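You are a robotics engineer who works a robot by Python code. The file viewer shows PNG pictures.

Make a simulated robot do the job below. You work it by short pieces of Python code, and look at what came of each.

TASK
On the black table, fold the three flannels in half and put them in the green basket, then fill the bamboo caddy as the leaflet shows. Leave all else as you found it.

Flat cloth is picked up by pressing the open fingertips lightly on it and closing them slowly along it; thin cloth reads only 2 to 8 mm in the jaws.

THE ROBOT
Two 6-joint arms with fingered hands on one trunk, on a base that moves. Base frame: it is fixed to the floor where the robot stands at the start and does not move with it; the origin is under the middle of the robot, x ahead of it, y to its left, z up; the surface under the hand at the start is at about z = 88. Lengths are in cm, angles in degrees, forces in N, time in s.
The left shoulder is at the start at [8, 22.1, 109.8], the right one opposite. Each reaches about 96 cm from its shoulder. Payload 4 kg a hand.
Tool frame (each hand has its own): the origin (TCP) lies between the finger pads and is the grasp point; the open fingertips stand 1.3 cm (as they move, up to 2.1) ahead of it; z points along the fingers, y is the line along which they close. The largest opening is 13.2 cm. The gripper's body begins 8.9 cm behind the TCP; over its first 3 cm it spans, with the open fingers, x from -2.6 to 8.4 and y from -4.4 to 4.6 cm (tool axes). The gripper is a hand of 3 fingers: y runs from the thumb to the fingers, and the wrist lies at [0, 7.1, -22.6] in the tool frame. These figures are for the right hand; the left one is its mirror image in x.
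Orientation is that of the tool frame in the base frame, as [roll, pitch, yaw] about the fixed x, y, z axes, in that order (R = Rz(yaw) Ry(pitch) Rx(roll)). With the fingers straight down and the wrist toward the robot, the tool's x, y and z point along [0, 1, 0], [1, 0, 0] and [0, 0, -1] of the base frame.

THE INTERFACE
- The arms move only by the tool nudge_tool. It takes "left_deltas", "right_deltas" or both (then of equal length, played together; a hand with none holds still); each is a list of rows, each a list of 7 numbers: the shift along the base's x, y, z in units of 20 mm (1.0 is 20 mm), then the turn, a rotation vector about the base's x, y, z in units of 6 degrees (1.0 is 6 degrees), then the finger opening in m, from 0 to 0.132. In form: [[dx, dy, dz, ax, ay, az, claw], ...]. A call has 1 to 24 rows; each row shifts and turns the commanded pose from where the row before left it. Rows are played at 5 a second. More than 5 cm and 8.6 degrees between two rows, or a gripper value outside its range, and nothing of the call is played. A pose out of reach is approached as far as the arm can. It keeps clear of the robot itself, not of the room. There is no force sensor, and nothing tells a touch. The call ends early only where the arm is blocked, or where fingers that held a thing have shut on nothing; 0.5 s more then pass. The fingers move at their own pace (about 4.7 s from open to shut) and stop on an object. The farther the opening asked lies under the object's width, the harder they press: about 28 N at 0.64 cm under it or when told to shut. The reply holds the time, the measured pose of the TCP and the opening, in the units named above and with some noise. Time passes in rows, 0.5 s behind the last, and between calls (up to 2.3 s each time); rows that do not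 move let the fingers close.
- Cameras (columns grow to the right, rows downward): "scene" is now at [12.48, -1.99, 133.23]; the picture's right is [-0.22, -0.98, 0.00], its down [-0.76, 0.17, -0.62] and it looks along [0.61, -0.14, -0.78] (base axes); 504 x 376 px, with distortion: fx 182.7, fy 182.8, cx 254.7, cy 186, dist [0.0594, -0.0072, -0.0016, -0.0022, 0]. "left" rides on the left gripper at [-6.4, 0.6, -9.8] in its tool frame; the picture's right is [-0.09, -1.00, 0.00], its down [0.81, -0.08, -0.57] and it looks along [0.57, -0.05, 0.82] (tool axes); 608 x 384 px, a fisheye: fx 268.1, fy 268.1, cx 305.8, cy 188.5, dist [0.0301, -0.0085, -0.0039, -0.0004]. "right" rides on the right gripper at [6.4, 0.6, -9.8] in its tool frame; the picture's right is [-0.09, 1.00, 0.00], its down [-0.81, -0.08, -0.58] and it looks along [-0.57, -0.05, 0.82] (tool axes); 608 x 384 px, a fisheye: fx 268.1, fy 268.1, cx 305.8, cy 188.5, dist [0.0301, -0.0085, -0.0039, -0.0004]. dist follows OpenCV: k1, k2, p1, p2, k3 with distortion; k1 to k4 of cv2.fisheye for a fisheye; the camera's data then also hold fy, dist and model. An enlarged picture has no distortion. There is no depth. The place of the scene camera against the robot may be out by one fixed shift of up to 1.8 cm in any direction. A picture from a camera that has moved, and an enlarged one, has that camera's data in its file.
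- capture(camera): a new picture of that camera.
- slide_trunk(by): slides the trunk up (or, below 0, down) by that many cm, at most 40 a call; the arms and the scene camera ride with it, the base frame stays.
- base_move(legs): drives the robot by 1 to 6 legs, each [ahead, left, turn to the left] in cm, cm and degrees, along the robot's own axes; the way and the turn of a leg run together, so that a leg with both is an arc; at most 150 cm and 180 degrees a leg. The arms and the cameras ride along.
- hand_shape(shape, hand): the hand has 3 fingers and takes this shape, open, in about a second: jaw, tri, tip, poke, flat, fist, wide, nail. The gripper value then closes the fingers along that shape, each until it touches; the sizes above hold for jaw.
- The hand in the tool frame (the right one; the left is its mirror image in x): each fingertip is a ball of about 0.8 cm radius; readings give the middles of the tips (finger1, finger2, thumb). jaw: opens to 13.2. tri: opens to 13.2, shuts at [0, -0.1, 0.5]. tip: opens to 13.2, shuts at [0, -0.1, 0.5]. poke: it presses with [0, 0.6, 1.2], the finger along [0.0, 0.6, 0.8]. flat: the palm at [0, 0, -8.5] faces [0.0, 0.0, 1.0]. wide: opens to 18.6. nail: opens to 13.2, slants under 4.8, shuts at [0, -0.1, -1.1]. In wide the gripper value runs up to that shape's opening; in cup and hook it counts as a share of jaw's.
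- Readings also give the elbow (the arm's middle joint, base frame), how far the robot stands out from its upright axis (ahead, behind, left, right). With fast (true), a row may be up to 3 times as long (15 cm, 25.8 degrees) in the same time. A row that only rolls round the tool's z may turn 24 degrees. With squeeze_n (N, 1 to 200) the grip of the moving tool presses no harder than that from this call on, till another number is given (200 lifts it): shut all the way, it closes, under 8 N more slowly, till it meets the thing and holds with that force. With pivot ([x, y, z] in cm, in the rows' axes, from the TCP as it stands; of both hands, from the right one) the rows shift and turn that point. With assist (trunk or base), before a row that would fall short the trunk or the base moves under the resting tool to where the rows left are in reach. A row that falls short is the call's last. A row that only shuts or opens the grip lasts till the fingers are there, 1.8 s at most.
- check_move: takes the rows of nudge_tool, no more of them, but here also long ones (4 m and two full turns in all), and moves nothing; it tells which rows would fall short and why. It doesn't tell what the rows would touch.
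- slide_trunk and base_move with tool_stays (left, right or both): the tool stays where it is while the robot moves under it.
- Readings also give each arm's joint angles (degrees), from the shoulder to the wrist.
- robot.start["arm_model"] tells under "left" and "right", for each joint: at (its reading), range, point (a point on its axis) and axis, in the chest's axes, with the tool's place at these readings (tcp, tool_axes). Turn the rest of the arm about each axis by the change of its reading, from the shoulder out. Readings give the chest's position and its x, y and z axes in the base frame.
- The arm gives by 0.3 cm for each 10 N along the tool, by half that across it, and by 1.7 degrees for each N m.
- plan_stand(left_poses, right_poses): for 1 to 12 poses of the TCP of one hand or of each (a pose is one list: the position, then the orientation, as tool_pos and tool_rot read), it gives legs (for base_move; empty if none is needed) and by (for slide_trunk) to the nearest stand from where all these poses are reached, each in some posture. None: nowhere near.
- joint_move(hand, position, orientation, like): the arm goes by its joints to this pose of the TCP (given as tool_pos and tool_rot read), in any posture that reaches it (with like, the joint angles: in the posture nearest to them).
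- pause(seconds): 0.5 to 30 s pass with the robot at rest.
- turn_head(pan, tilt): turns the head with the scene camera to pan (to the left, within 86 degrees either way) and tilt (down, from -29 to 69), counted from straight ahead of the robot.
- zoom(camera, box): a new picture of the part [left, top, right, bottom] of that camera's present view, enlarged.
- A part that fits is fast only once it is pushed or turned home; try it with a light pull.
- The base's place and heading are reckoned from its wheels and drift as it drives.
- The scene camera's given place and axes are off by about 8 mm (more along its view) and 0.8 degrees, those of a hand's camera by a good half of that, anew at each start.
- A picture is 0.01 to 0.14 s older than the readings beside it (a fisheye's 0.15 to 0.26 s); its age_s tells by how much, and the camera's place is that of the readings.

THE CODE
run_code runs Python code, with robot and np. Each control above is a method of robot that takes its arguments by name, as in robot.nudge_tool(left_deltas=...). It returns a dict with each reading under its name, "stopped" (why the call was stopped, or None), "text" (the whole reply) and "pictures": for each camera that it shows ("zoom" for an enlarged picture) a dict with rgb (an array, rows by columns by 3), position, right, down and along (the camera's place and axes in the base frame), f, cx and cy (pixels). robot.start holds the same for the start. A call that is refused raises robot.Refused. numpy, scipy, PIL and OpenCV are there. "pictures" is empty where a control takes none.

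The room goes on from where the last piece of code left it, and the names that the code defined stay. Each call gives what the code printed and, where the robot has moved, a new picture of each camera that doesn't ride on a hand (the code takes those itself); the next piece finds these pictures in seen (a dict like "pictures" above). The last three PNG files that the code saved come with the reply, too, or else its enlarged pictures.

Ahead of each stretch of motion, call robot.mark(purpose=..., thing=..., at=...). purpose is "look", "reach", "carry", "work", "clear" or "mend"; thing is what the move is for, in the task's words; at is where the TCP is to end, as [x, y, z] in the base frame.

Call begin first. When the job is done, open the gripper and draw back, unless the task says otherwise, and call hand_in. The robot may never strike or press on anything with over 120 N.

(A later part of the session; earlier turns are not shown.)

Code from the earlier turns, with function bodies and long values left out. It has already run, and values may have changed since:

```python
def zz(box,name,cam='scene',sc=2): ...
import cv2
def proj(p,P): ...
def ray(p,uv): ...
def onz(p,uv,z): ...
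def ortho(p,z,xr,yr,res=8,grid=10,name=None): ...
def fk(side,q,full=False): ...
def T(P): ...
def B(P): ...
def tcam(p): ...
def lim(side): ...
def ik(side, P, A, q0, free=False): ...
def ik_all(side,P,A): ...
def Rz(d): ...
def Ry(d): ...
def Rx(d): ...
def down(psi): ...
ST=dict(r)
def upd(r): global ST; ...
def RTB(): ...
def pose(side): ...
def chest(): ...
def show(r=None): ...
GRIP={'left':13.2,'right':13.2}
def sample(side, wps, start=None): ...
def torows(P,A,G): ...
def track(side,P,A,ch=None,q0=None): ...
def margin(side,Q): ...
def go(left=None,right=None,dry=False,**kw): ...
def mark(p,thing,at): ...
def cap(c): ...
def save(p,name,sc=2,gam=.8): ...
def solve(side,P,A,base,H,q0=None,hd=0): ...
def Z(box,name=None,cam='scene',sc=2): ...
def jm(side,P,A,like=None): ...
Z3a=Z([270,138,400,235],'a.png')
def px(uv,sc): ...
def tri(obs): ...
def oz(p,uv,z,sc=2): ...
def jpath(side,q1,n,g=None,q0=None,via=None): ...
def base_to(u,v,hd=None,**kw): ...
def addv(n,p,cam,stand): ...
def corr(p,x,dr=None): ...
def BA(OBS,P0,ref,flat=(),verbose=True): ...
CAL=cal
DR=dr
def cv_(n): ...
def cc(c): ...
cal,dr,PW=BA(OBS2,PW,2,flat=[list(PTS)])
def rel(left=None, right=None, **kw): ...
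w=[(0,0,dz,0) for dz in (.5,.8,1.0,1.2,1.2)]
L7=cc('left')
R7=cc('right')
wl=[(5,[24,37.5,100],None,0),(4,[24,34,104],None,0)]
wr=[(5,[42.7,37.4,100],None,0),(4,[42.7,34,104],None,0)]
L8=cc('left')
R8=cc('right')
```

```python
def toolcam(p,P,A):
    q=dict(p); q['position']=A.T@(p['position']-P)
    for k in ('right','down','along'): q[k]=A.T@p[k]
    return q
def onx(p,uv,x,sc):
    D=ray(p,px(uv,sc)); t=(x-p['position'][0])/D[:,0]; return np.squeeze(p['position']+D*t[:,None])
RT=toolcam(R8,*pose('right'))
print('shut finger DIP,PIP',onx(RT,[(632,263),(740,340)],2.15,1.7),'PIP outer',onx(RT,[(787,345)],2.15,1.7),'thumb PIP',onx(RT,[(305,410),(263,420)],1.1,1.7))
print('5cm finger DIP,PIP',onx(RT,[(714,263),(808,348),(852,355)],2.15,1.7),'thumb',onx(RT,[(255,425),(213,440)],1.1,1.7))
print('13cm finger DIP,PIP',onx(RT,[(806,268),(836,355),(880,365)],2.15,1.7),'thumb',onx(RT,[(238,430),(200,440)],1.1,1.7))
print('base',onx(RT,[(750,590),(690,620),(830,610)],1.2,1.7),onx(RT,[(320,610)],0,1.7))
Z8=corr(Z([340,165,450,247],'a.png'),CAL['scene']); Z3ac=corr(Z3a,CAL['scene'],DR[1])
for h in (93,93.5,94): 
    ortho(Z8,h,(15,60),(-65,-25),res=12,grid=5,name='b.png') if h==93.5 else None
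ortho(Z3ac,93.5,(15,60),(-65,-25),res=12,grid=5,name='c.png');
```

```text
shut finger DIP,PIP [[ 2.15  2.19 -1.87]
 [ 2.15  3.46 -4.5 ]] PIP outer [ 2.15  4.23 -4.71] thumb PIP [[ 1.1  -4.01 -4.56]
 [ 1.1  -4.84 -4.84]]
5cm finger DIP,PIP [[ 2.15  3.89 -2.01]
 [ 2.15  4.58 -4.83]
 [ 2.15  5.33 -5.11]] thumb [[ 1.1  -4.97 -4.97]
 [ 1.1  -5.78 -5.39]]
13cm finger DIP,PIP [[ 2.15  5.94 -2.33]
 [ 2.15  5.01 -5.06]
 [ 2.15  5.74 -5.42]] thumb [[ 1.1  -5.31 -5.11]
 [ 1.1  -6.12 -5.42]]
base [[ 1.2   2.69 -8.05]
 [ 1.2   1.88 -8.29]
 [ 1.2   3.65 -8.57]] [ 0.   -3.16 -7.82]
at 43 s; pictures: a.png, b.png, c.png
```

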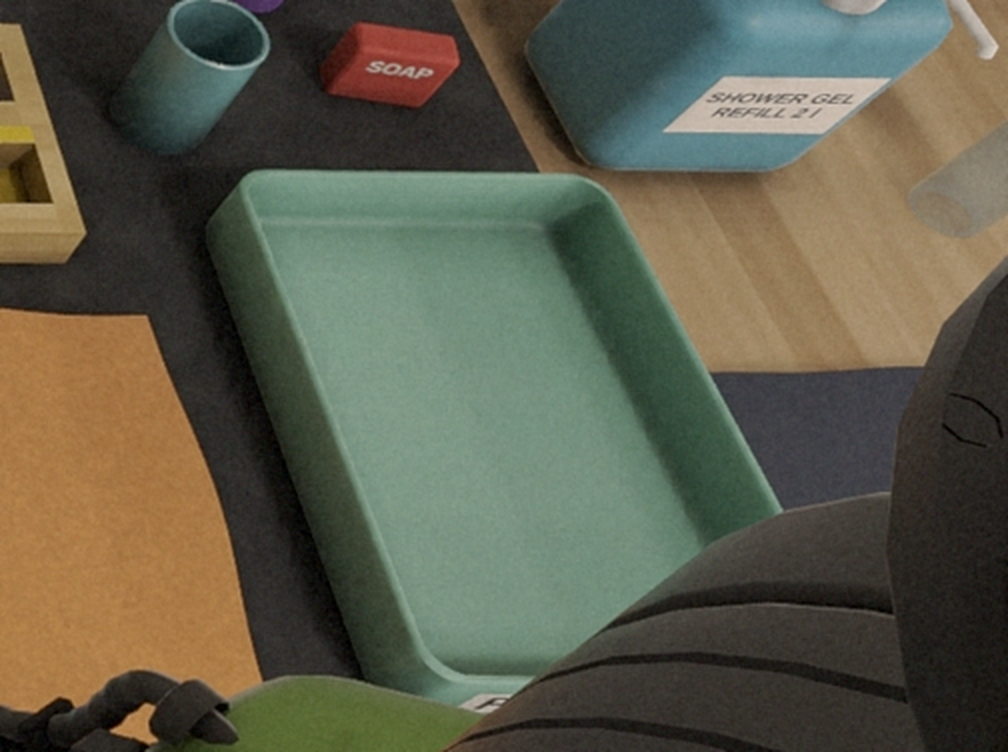

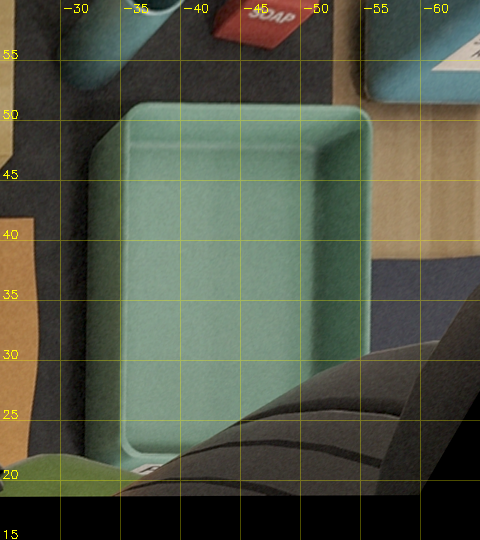

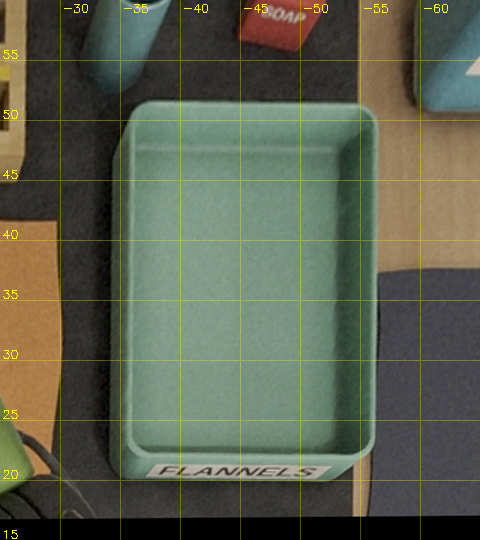

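```python
print(oz(cv_('R3'),[(705,388),(990,352),(950,425),(870,405)],0,1.7)); print(oz(R8,[(905,402),(975,428),(855,460)],0,1.7))
ortho(cv_('R3'),0,(-160,40),(-200,60),res=3.5,grid=20,name='a.png');
```

```text
[[ -74.33  -56.42    0.  ]
 [ -76.   -227.46    0.  ]
 [-129.78 -230.36   -0.  ]
 [ -97.39 -145.52    0.  ]]
[[ -92.31 -137.54    0.  ]
 [-134.01 -233.94    0.  ]
 [-132.7  -124.73   -0.  ]]
at 43 s; pictures: a.png
```

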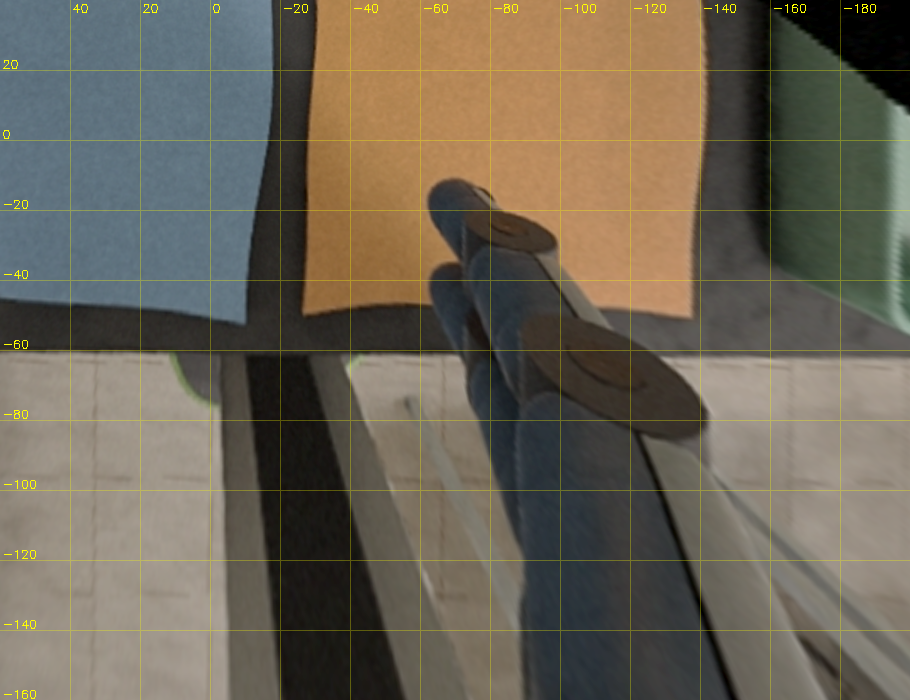

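```python
mark('carry','white flannel',[36,-50.3,91.2])
r=base_to(-17.9,-45)
L9=cc('left');R9=cc('right');save(L9,'a.png',1.7);save(R9,'b.png',1.7); 
ortho(R9,93,(15,60),(-65,-10),res=12,grid=5,name='c.png');
```

```text
left [ 23.9  -29.03 103.91] y [ 0.01  1.   -0.  ] z [-0. -0. -1.] open 1.06 q [-22, 9, 0, 110, 43, -111, 111]
right [ 42.59 -29.24 104.  ] y [-0.01 -1.    0.  ] z [-0. -0. -1.] open 1.31 q [-10, 25, 0, 87, 34, -90, 127]
base [-18.54 -43.93] 19.0 H 149.77 t 47.0
at 47 s; pictures: scene, a.png, b.png, c.png
```

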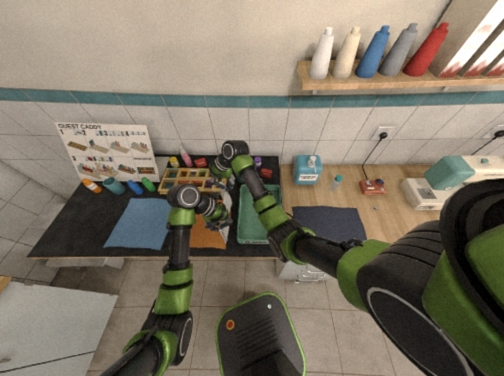

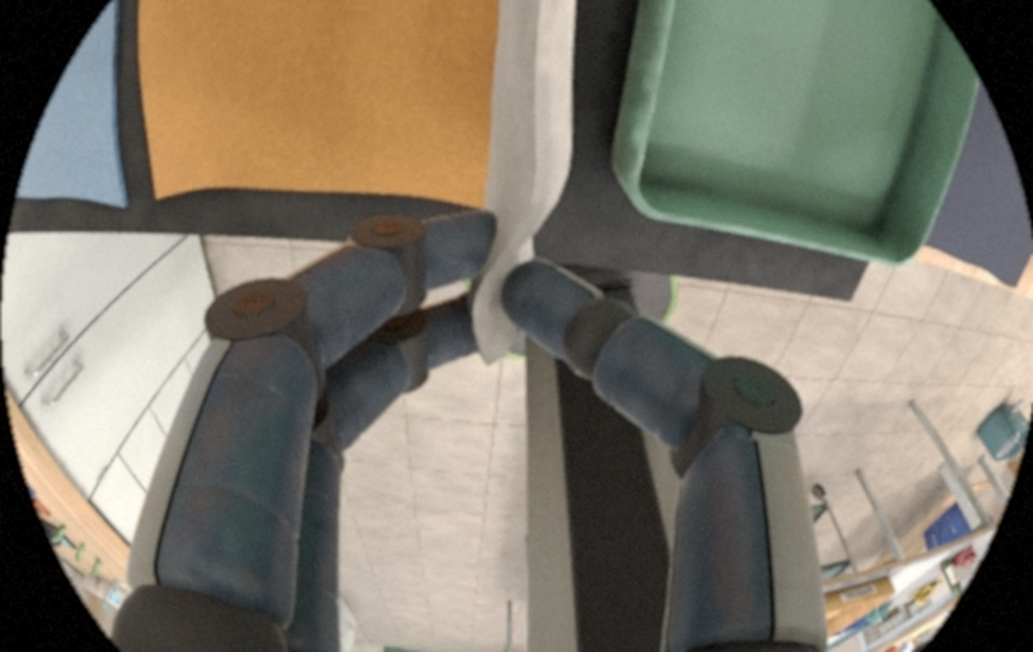

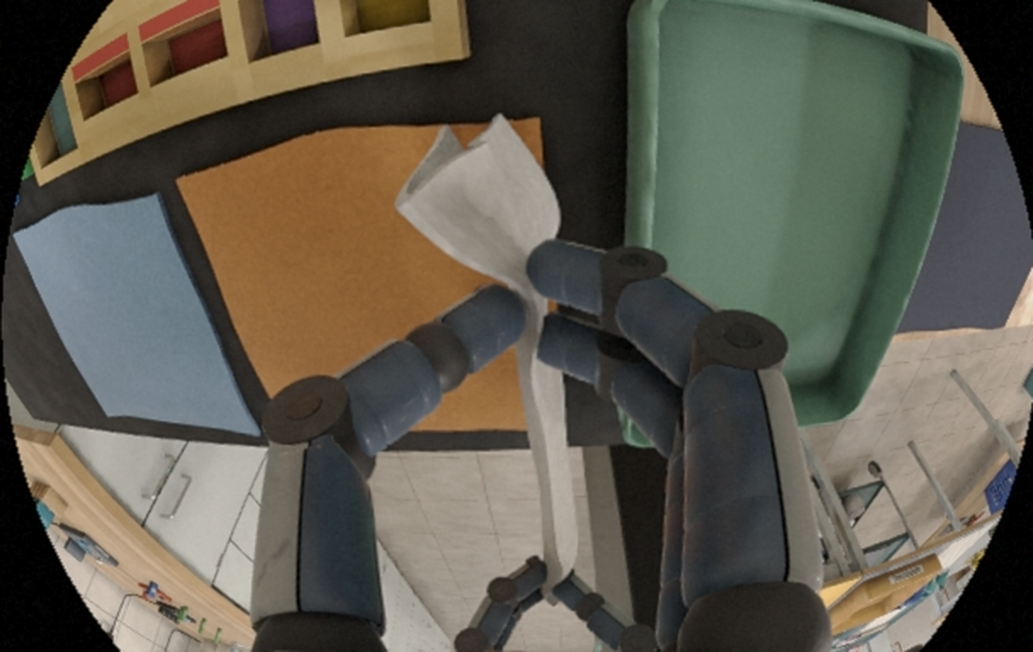

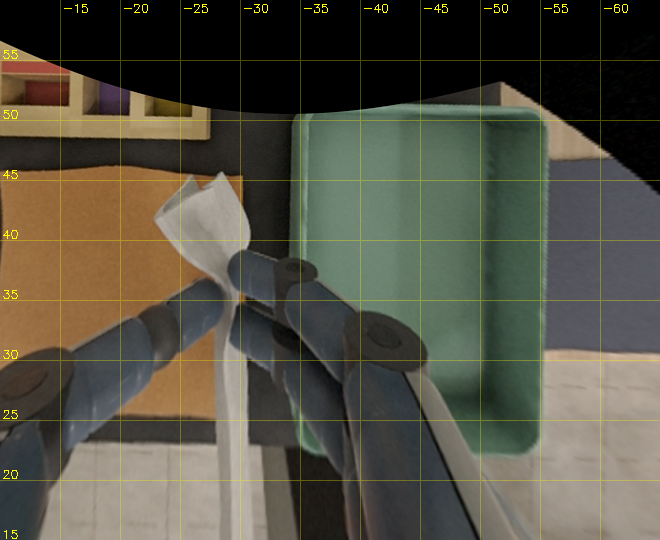

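```python
def lay(ul,ur,vw,zend,first=3):
    # vw: v of the basket's left rim
    pts=[(first,vw+0.0,103.0),(3,vw-5,99.3),(3,vw-9.5,95.2+(zend-91.2)*.5),(3,vw-12.5,zend+1.0),(3,vw-14.2,zend)]
    return [(n,[ul,v,z],down(90),0) for n,v,z in pts],[(n,[ur,v,z],down(-90),0) for n,v,z in pts]
wl,wr=lay(26.6,45.3,-35.5,91.2,4)
go(left=wl,right=wr,dry=True)
r=go(left=wl,right=wr)
L9=cc('left');R9=cc('right');save(L9,'a.png',1.7);save(R9,'b.png',1.7); Z([215,165,325,247],'c.png');
```

```text
left margins [ 61.  75.  38. 121.   4.  57.] end [-46.  18.   0.  76.  36. -76. 113.] maxstep 3.0
right margins [ 94.  83.  60. 124.  22.  46.] end [ 13.  17.   0.  77.  40. -89.  97.] maxstep 3.0
every row is in reach
left fingertips at the last pose, as now bent (base frame): [[9.3, -55.6, 90.9], [7.1, -54.7, 90.9], [7.7, -56.6, 91.2]]
right fingertips at the last pose, as now bent (base frame): [[26.3, -63.7, 90.9], [24.1, -62.8, 90.9], [25.8, -61.6, 91.2]]
left [ 26.62 -49.92  91.26] y [-0.  1.  0.] z [ 0.  0. -1.] open 1.06 q [-46, 18, 0, 76, 36, -76, 114]
right [ 45.27 -49.88  91.29] y [-0. -1.  0.] z [-0. -0. -1.] open 1.31 q [13, 16, 0, 78, 40, -90, 98]
base [-18.54 -43.97] 19.0 H 149.77 t 53.5
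at 54 s; pictures: scene, a.png, b.png, c.png
```

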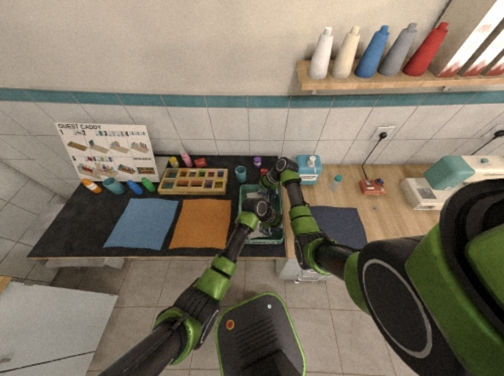

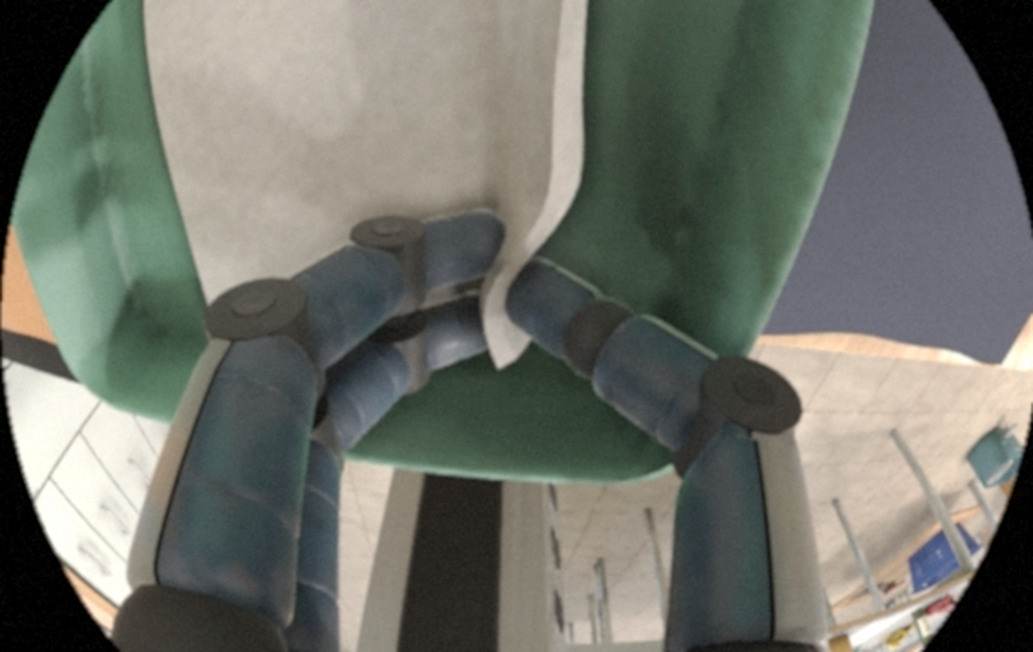

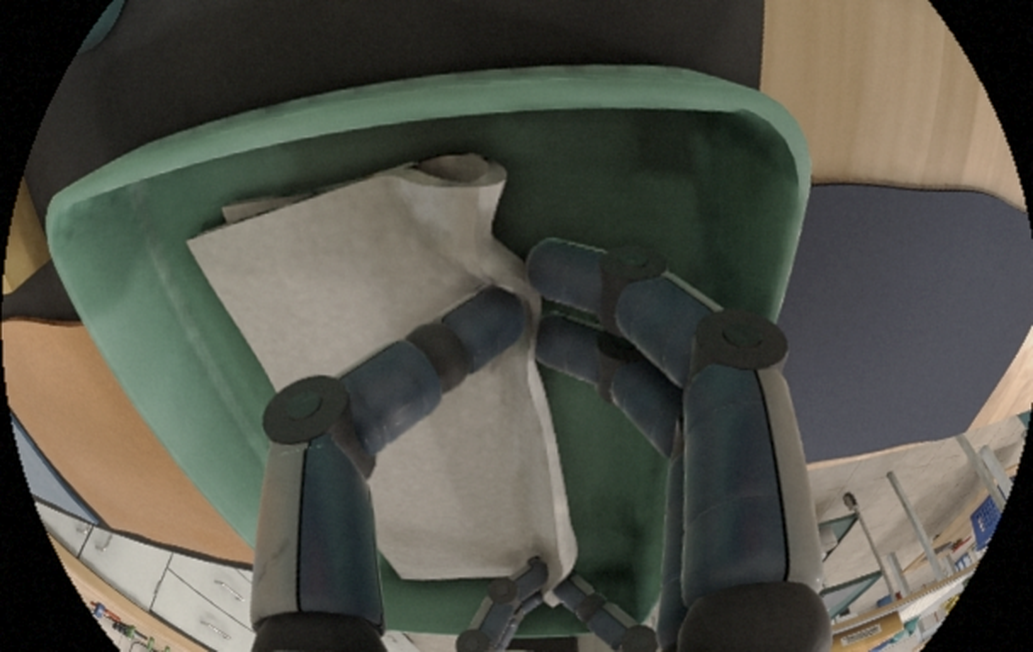

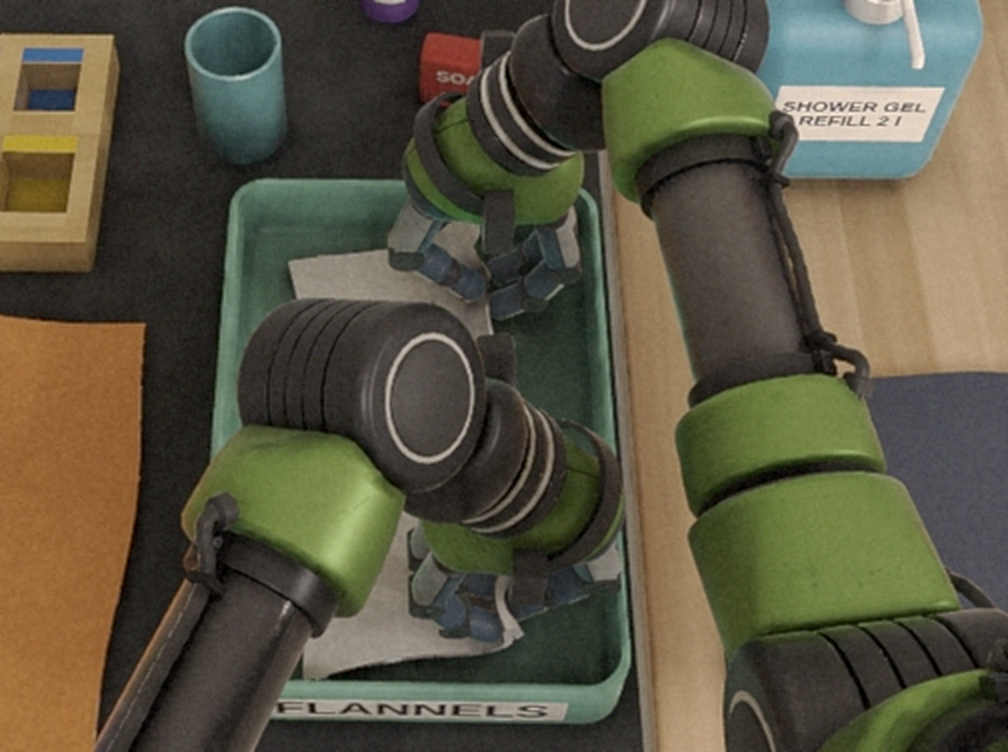

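```python
mark('clear','white flannel',[34,-40,100])
def release(ul,ur,v,z,vnext):
    def w(u,un,A): return [(2,[u,v,z],A,1.6),(4,[u,v-.3,z+.4],A,3.4),(3,[u,v-.3,z+4.5],A,4.4),(4,[un,vnext,100],A,4.4)]
    return w(ul,23.5,down(90)),w(ur,43.3,down(-90))
wl,wr=release(26.6,45.3,-49.8,91.25,-38)
r=go(left=wl,right=wr)
L9=cc('left');R9=cc('right');save(L9,'a.png',1.7);save(R9,'b.png',1.7); Z([215,165,325,247],'c.png');
```

```text
left [ 23.37 -37.96  99.99] y [ 0.  1. -0.] z [ 0. -0. -1.] open 4.3 q [-33, 8, 0, 104, 39, -98, 115]
right [ 43.32 -37.9  100.  ] y [ 0.01 -1.   -0.  ] z [-0.  0. -1.] open 4.26 q [-1, 19, 0, 89, 37, -92, 117]
base [-18.54 -43.96] 19.0 H 149.77 t 57.2
at 57 s; pictures: scene, a.png, b.png, c.png
```

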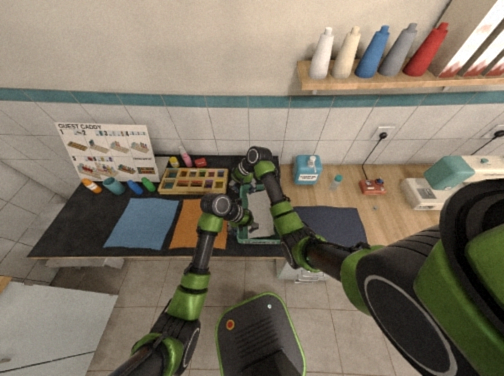

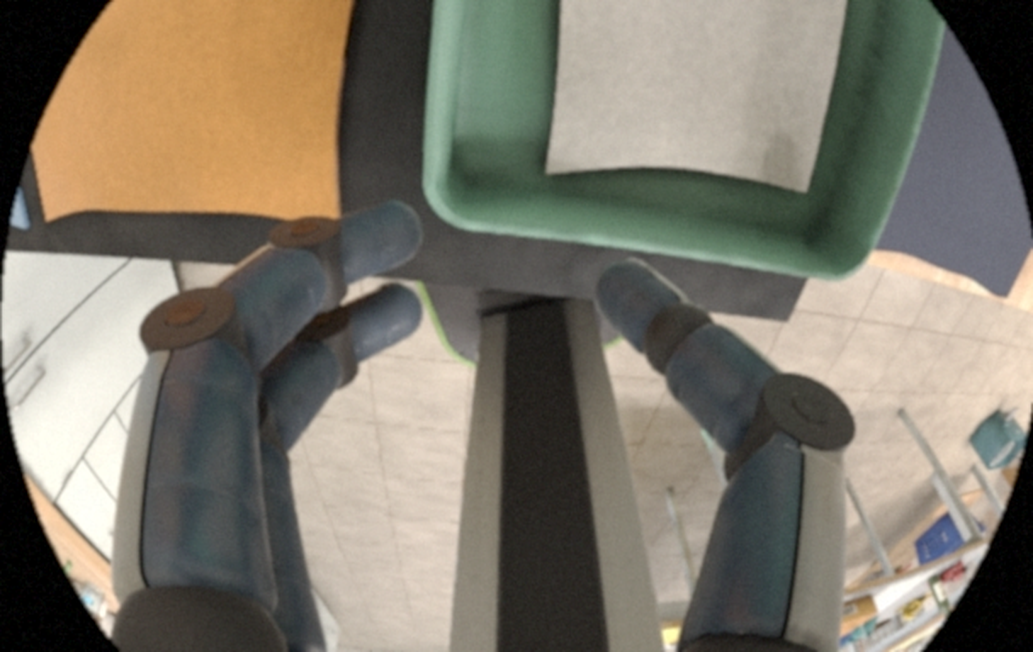

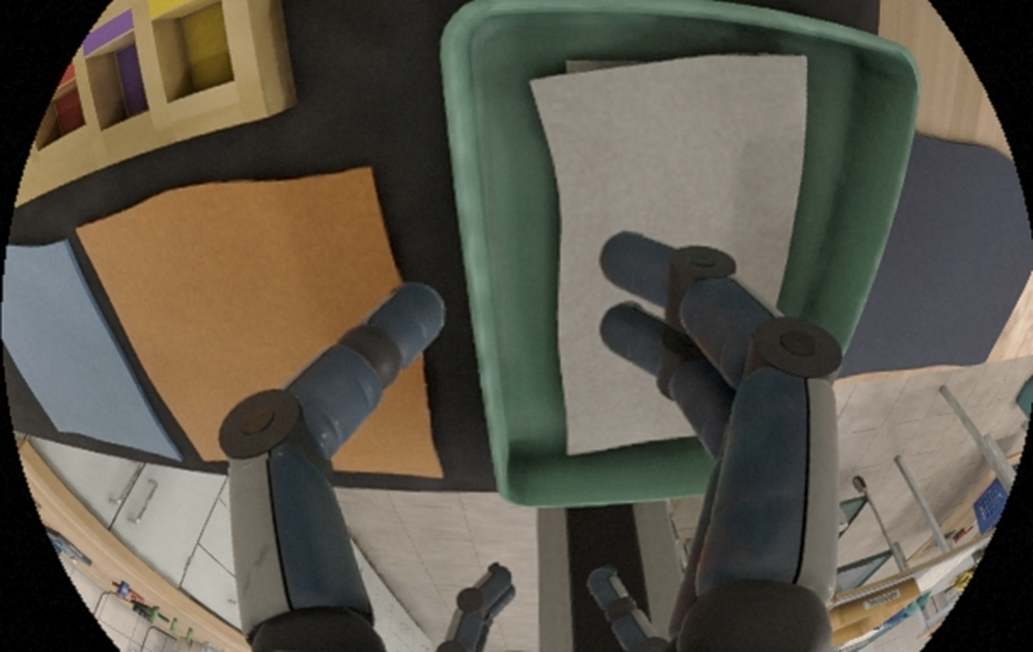

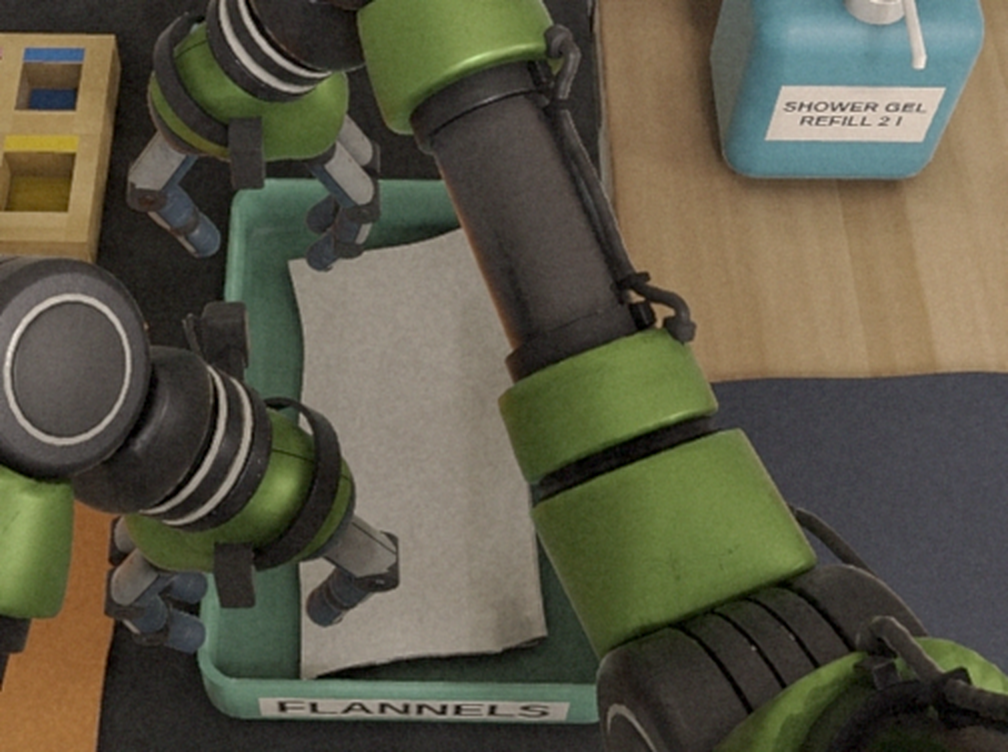

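```python
print(oz(R9,[(531,80),(567,62),(806,57),(568,454)],89.1,1.7)); print(oz(L9,[(547,174),(808,192)],89.1,1.7))
mark('reach','blue flannel',[33,10,89.3])
r=base_to(-18.3,-3)
L9=cc('left');R9=cc('right');save(R9,'b.png',1.7)
ortho(R9,88.35,(12,55),(-15,30),res=16,grid=5,name='a.png');
def corners(p,guess,z=88.35):
    g=cv2.cvtColor(p['rgb'],cv2.COLOR_RGB2HSV)[...,2].astype(np.float32); out={}
    for pn,xy in guess.items():
        res=20; gx=np.arange(-3,3,1/res); X,Y=np.meshgrid(gx,gx,indexing='ij')
        m=proj(p,np.c_[X.ravel()+xy[0],Y.ravel()+xy[1],np.full(X.size,z)]).reshape(X.shape+(2,)).astype(np.float32)
        o=cv2.remap(g,m[...,0],m[...,1],cv2.INTER_LINEAR,borderMode=cv2.BORDER_REPLICATE)
        su=-1 if pn[1]=='F' else 1; sv=-1 if pn[2]=='L' else 1
        k=24; t=np.zeros((2*k,2*k),np.float32); ii,jj=np.meshgrid(np.arange(2*k)-k+.5,np.arange(2*k)-k+.5,indexing='ij'); t[(ii*su>0)&(jj*sv>0)]=1
        t=cv2.GaussianBlur(t,(0,0),2)
        s_=cv2.matchTemplate(o,t,cv2.TM_CCOEFF_NORMED); i,j=np.unravel_index(s_.argmax(),s_.shape)
        out[pn]=(round(xy[0]+gx[0]+(i+k-.5)/res,2),round(xy[1]+gx[0]+(j+k-.5)/res,2),round(float(s_.max()),2))
    return out
for p in (R9,L9): print(corners(p,{k:PW[k] for k in PW if k[0]=='b'}))
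```

```text
[[ 47.88 -38.31  89.1 ]
 [ 48.6  -39.9   89.1 ]
 [ 49.46 -51.38  89.1 ]
 [ 23.04 -39.47  89.1 ]]
[[ 22.85 -39.5   89.1 ]
 [ 24.3  -52.83  89.1 ]]
left [ 23.71   1.75 100.  ] y [0.01 1.   0.  ] z [ 0.  0. -1.] open 4.3 q [-33, 8, 0, 104, 39, -98, 115]
right [ 43.66   1.71 100.  ] y [-0.   -1.   -0.01] z [-0.    0.01 -1.  ] open 4.26 q [-1, 19, 0, 89, 38, -92, 117]
base [-17.6   -3.99] 18.4 H 149.77 t 59.9
{'bFL': (np.float64(46.81), np.float64(20.96), 0.99), 'bFR': (np.float64(45.02), np.float64(-3.84), 0.98), 'bNL': (np.float64(22.2), np.float64(21.42), 0.15), 'bNR': (np.float64(20.16), np.float64(-1.7), 0.98)}
{'bFL': (np.float64(44.81), np.float64(22.46), 0.32), 'bFR': (np.float64(43.27), np.float64(-2.24), 0.6), 'bNL': (np.float64(21.55), np.float64(22.87), 0.99), 'bNR': (np.float64(19.91), np.float64(-1.85), 0.98)}
at 60 s; pictures: scene, b.png, a.png
```

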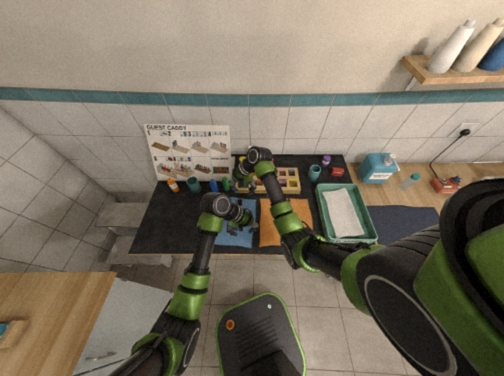

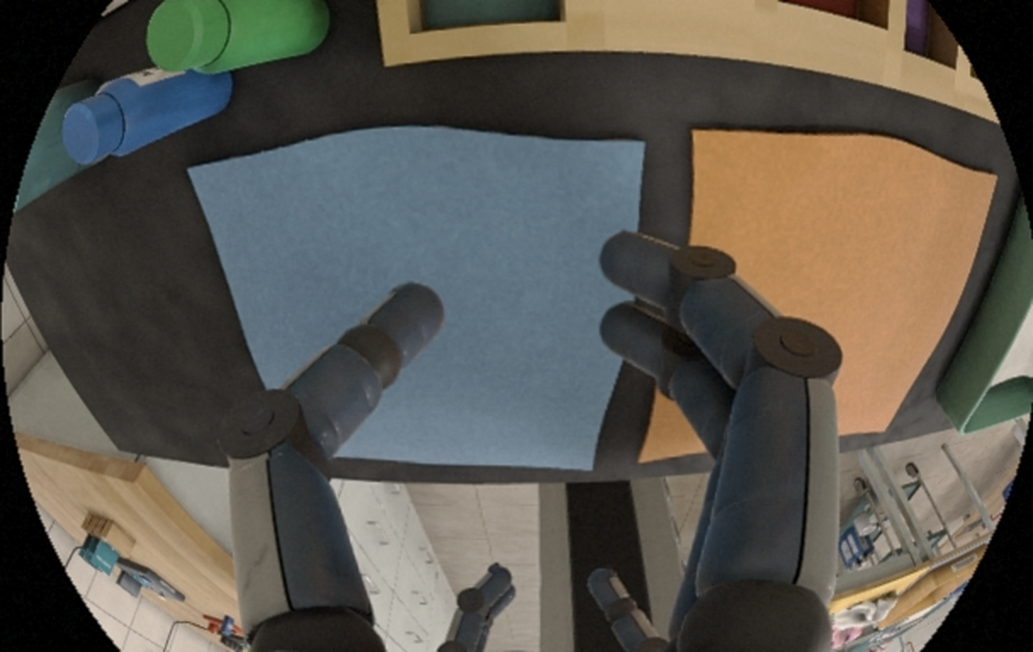

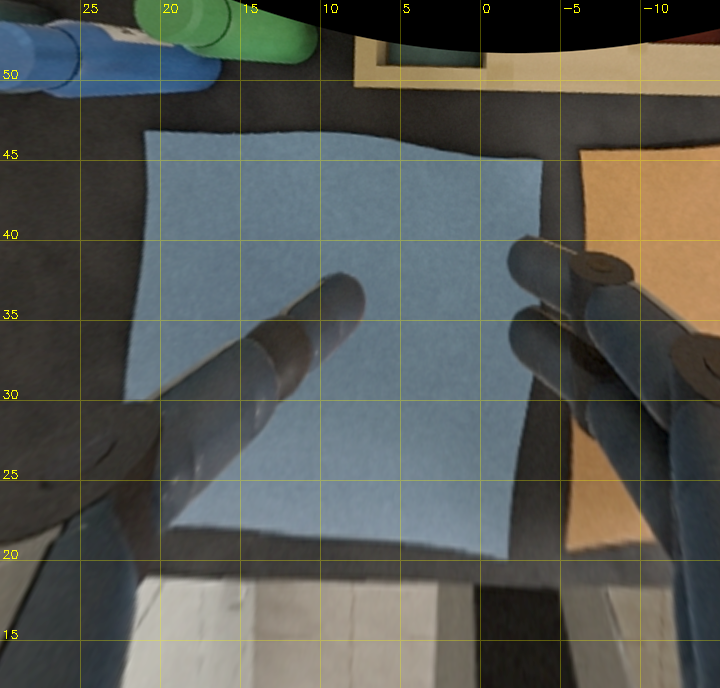

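```python
def pinch(name,Pl,Pr,yaw):
    Al,Ar=down(90+yaw),down(-90+yaw)
    def w(P,A): return [(4,[P[0],P[1]-.8,96],A,4.4),(3,[P[0],P[1],90.8],A,4.4),(3,[P[0],P[1],89.2],A,4.4)]
    mark('reach',name,[(Pl[0]+Pr[0])/2,(Pl[1]+Pr[1])/2,89.3])
    r=go(left=w(Pl,Al),right=w(Pr,Ar))
    if r['stopped']: return r
    mark('work',name,[(Pl[0]+Pr[0])/2,(Pl[1]+Pr[1])/2,89.3])
    c=[(0,0,0,g) for g in (4.0,3.6,3.2,2.8,2.3,1.8,1.2,.6,0,0)]
    r=rel(c,c); print(ST['left_fingertips'],ST['right_fingertips']); return r
r=pinch('blue flannel',(24.0,10.35),(43.7,8.7),-4.5)
L9=cc('left');R9=cc('right');save(L9,'a.png',1.7);save(R9,'b.png',1.7)
```

```text
left [24.02 10.64 89.64] y [ 0.08  1.   -0.  ] z [ 0.01 -0.   -1.  ] open 4.46 q [-21, 6, 0, 90, 40, -95, 92]
right [43.71  8.99 89.63] y [-0.08 -1.    0.01] z [ 0.01 -0.01 -1.  ] open 4.44 q [-9, 23, 0, 66, 35, -69, 115]
base [-17.6   -3.95] 18.4 H 149.79 t 62.5
left [24.07 10.71 89.38] y [0.08 1.   0.  ] z [ 0.  0. -1.] open 1.38 q [-21, 6, 0, 89, 40, -95, 92]
right [43.71  8.84 89.43] y [-0.08 -1.    0.01] z [ 0.   -0.01 -1.  ] open 1.5 q [-9, 23, 0, 66, 35, -69, 115]
base [-17.59  -3.94] 18.4 H 149.78 t 66.0
[[-1.23, 1.1, 0.28], [1.2, 0.95, 0.15], [0.02, -0.59, -0.11]] [[1.19, 1.06, 0.31], [-1.18, 1.06, 0.3], [0.01, -0.66, -0.02]]
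at 66 s; pictures: scene, a.png, b.png
```

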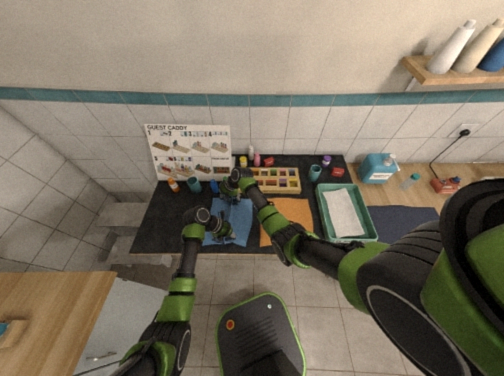

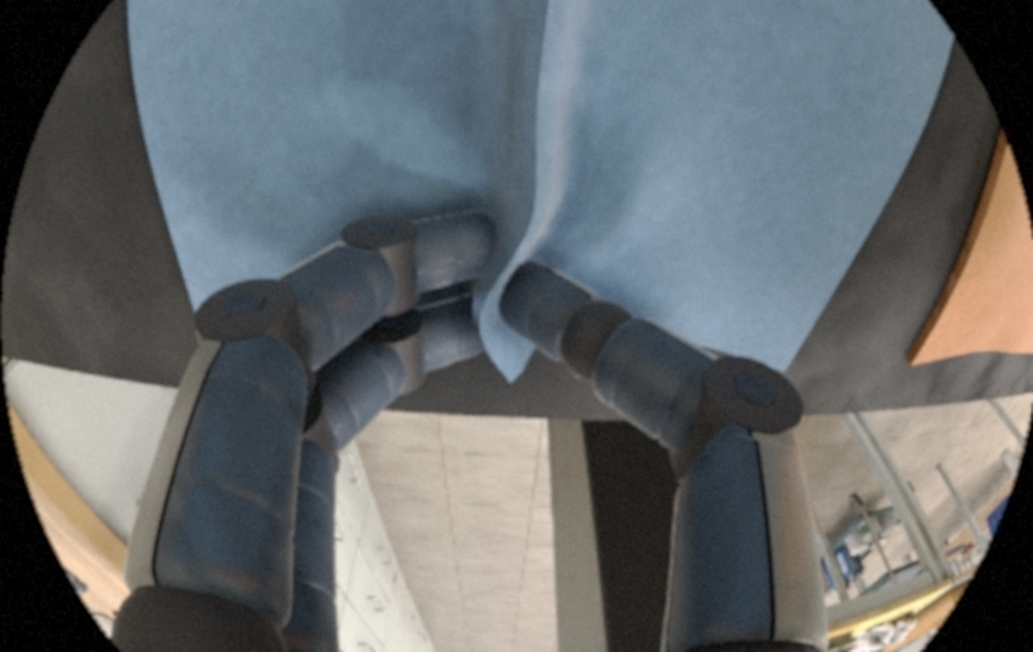

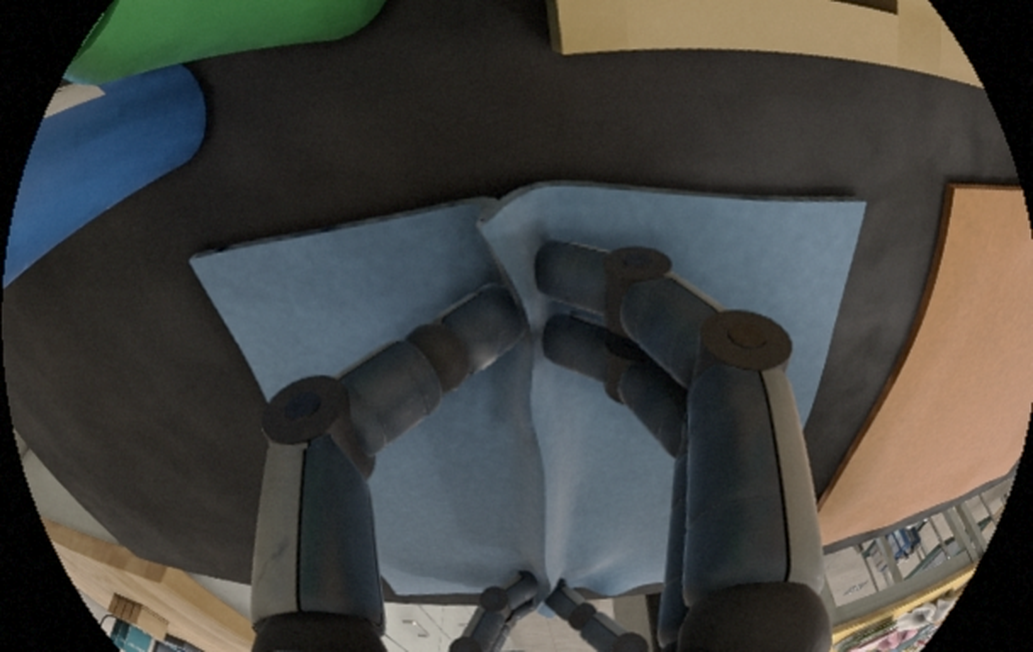

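```python
def cap(c):
    r=robot.capture(camera=c)
    if 'left_tool_pos' in r: upd(r)
    return tcam(r['pictures'][c])
print('left_tool_pos' in robot.capture(camera='left'))
def lift(name,vend,ul,ur):
    Pl,Al=pose('left');Pr,Ar=pose('right')
    mark('work',name,[(ul+ur)/2,vend,104.2])
    def w(P,A,u,A1): return [(3,P+[0,0,2.2],A,0),(5,[P[0],P[1]-.4,100.2],A,0),(4,[u,vend,104.4],A1,0)]
    return go(left=w(Pl,Al,ul,down(90)),right=w(Pr,Ar,ur,down(-90)))
r=lift('blue flannel',3,23.6,43.4)
R9=cc('right');save(R9,'c.png',1.7)
if not r['stopped'] and min(r['left_opening'],r['right_opening'])>.5:
    mark('carry','blue flannel',[36,-49.8,92]); r=base_to(-17.6,-33)
L9=cc('left');R9=cc('right');save(R9,'b.png',1.7); show()
ortho(R9,93,(15,60),(-65,-10),res=12,grid=5,name='a.png');
```

```text
False
left [ 23.57   2.75 104.2 ] y [-0.  1. -0.] z [-0.01 -0.   -1.  ] open 1.17 q [-32, 10, 0, 109, 40, -104, 119]
right [ 43.36   2.99 104.17] y [-0.   -1.   -0.01] z [-0.    0.01 -1.  ] open 1.22 q [-2, 21, 0, 94, 37, -96, 122]
base [-17.59  -3.94] 18.4 H 149.77 t 69.7
left [ 23.73 -26.18 104.21] y [ 0.  1. -0.] z [-0.01 -0.   -1.  ] open 1.17 q [-32, 10, 0, 109, 40, -104, 119]
right [ 43.52 -26.04 104.1 ] y [-0.01 -1.   -0.01] z [-0.    0.01 -1.  ] open 1.22 q [-2, 21, 0, 94, 37, -96, 122]
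base [-18.06 -32.34] 18.5 H 149.77 t 72.4
left [ 23.73 -26.18 104.21] y [ 0.  1. -0.] z [-0.01 -0.   -1.  ] open 1.17 q [-32, 10, 0, 109, 40, -104, 119]
right [ 43.52 -26.04 104.1 ] y [-0.01 -1.   -0.01] z [-0.    0.01 -1.  ] open 1.22 q [-2, 21, 0, 94, 37, -96, 122]
base [-18.06 -32.34] 18.5 H 149.77 t 72.4
at 73 s; pictures: scene, c.png, b.png, a.png
```

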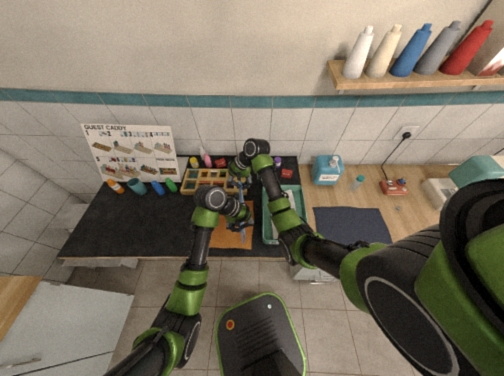

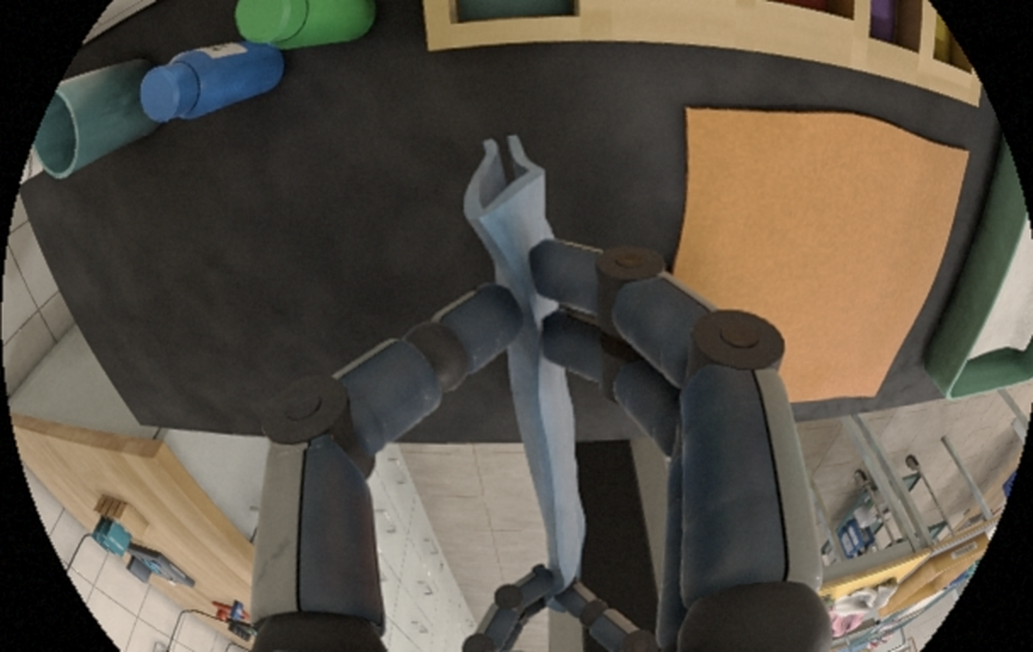

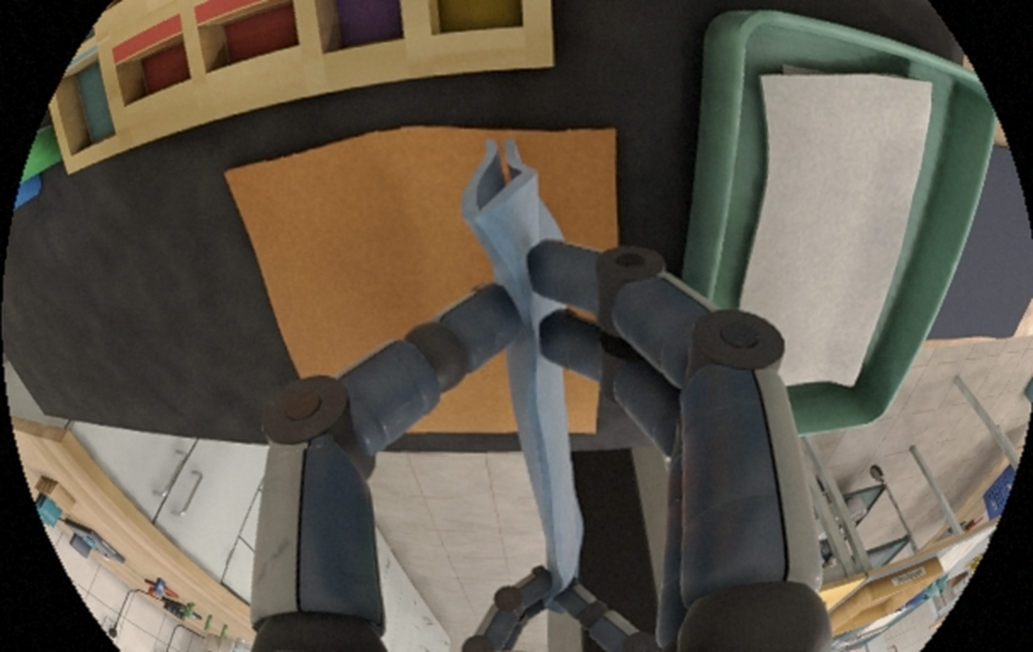

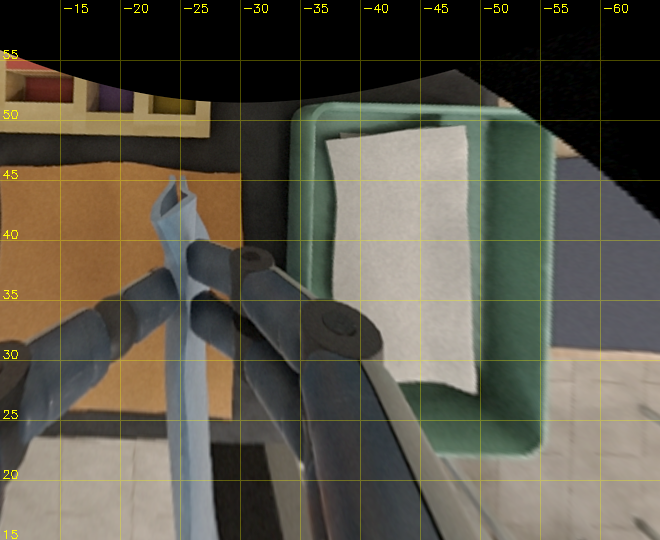

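```python
wl,wr=lay(26.6,46.4,-35.6,91.8,4)
go(left=wl,right=wr,dry=True)
r=go(left=wl,right=wr)
L9=cc('left');R9=cc('right');save(L9,'a.png',1.7);save(R9,'b.png',1.7)
```

```text
left margins [ 51.  76.  38. 124.  11.  49.] end [-56.  28.   0.  62.  34. -67. 120.] maxstep 4.0
right margins [ 82.  84.  54. 123.  14.  51.] end [ 25.  18.   0.  76.  40. -98.  88.] maxstep 3.0
every row is in reach
left fingertips at the last pose, as now bent (base frame): [[9.5, -55.3, 91.5], [7.2, -54.5, 91.5], [7.8, -56.3, 91.9]]
right fingertips at the last pose, as now bent (base frame): [[27.4, -63.8, 91.4], [25.1, -63.2, 91.4], [26.9, -61.8, 91.8]]
left [ 26.59 -49.75  91.84] y [0. 1. 0.] z [ 0.  0. -1.] open 1.15 q [-56, 28, 0, 62, 34, -67, 121]
right [ 46.36 -49.71  91.82] y [ 0. -1. -0.] z [-0.01 -0.   -1.  ] open 1.2 q [25, 18, 0, 77, 40, -98, 88]
base [-18.06 -32.33] 18.6 H 149.77 t 78.0
at 78 s; pictures: scene, a.png, b.png
```

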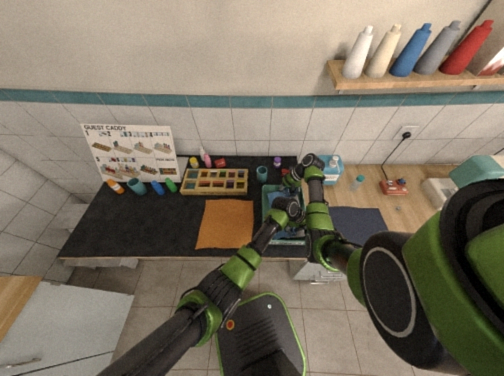

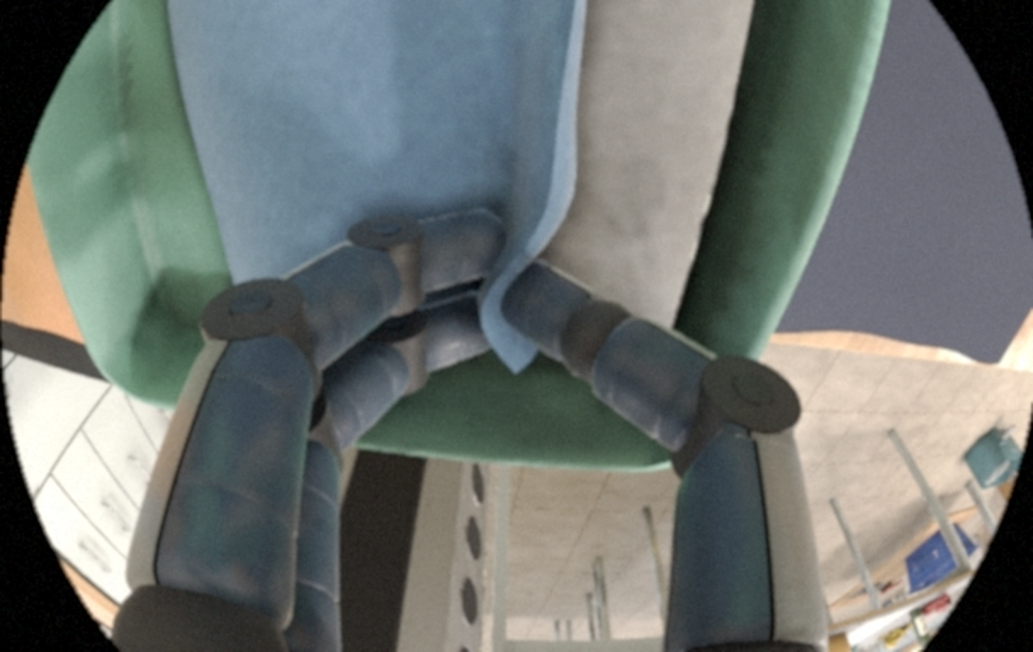

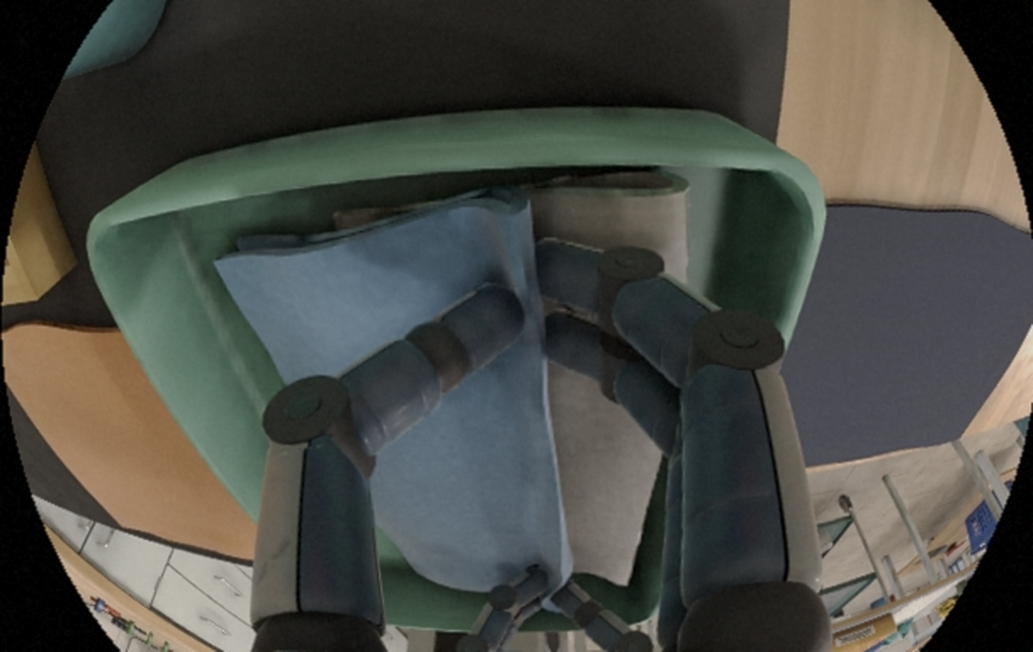

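```python
Z10a=Z([170,145,260,212]); Z10b=Z([175,180,275,255]); addv('Z10a',Z10a,'scene',5); addv('Z10b',Z10b,'scene',5)
mark('clear','blue flannel',[34,-30,100])
def release(v,z,vnext):
    ul=pose('left')[0][0];ur=pose('right')[0][0]
    def w(u,un,A): return [(2,[u,v,z],A,1.6),(4,[u,v-.3,z+.4],A,3.4),(3,[u,v-.3,z+4.5],A,4.4),(6,[un,vnext,100],A,4.4)]
    return w(ul,23.5,down(90)),w(ur,43.3,down(-90))
wl,wr=release(-49.75,91.85,-29)
r=go(left=wl,right=wr)
L9=cc('left');R9=cc('right');save(L9,'a.png',1.7);save(R9,'b.png',1.7); Z([235,170,335,245],'c.png');
addv('R11',cap('right'),'right',5);addv('L11',cap('left'),'left',5)
for p in (R9,L9,corr(Z10b,CAL['scene'])): print(corners(p,{k:PW[k]+[0,.8,0] for k in PW if k[0]=='o'}))
```

```text
Traceback (most recent call last):
  File "code36", line 8, in <module>
    r=go(left=wl,right=wr)
  File "code8", line 50, in go
    rows[sd+'_deltas']=torows(P,A,G);Gend[sd]=G[-1]
                       ~~~~~~^^^^^^^
  File "code8", line 35, in torows
    assert np.linalg.norm(d)<4.99,('step',i,np.linalg.norm(d)); assert np.linalg.norm(w)<8.55,('turn',i,np.linalg.norm(w))
           ^^^^^^^^^^^^^^^^^^^^^^
AssertionError: ('step', 14, np.float64(5.106888870726174))
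at 78 s; pictures: 120_zoom.png, 121_zoom.png
```

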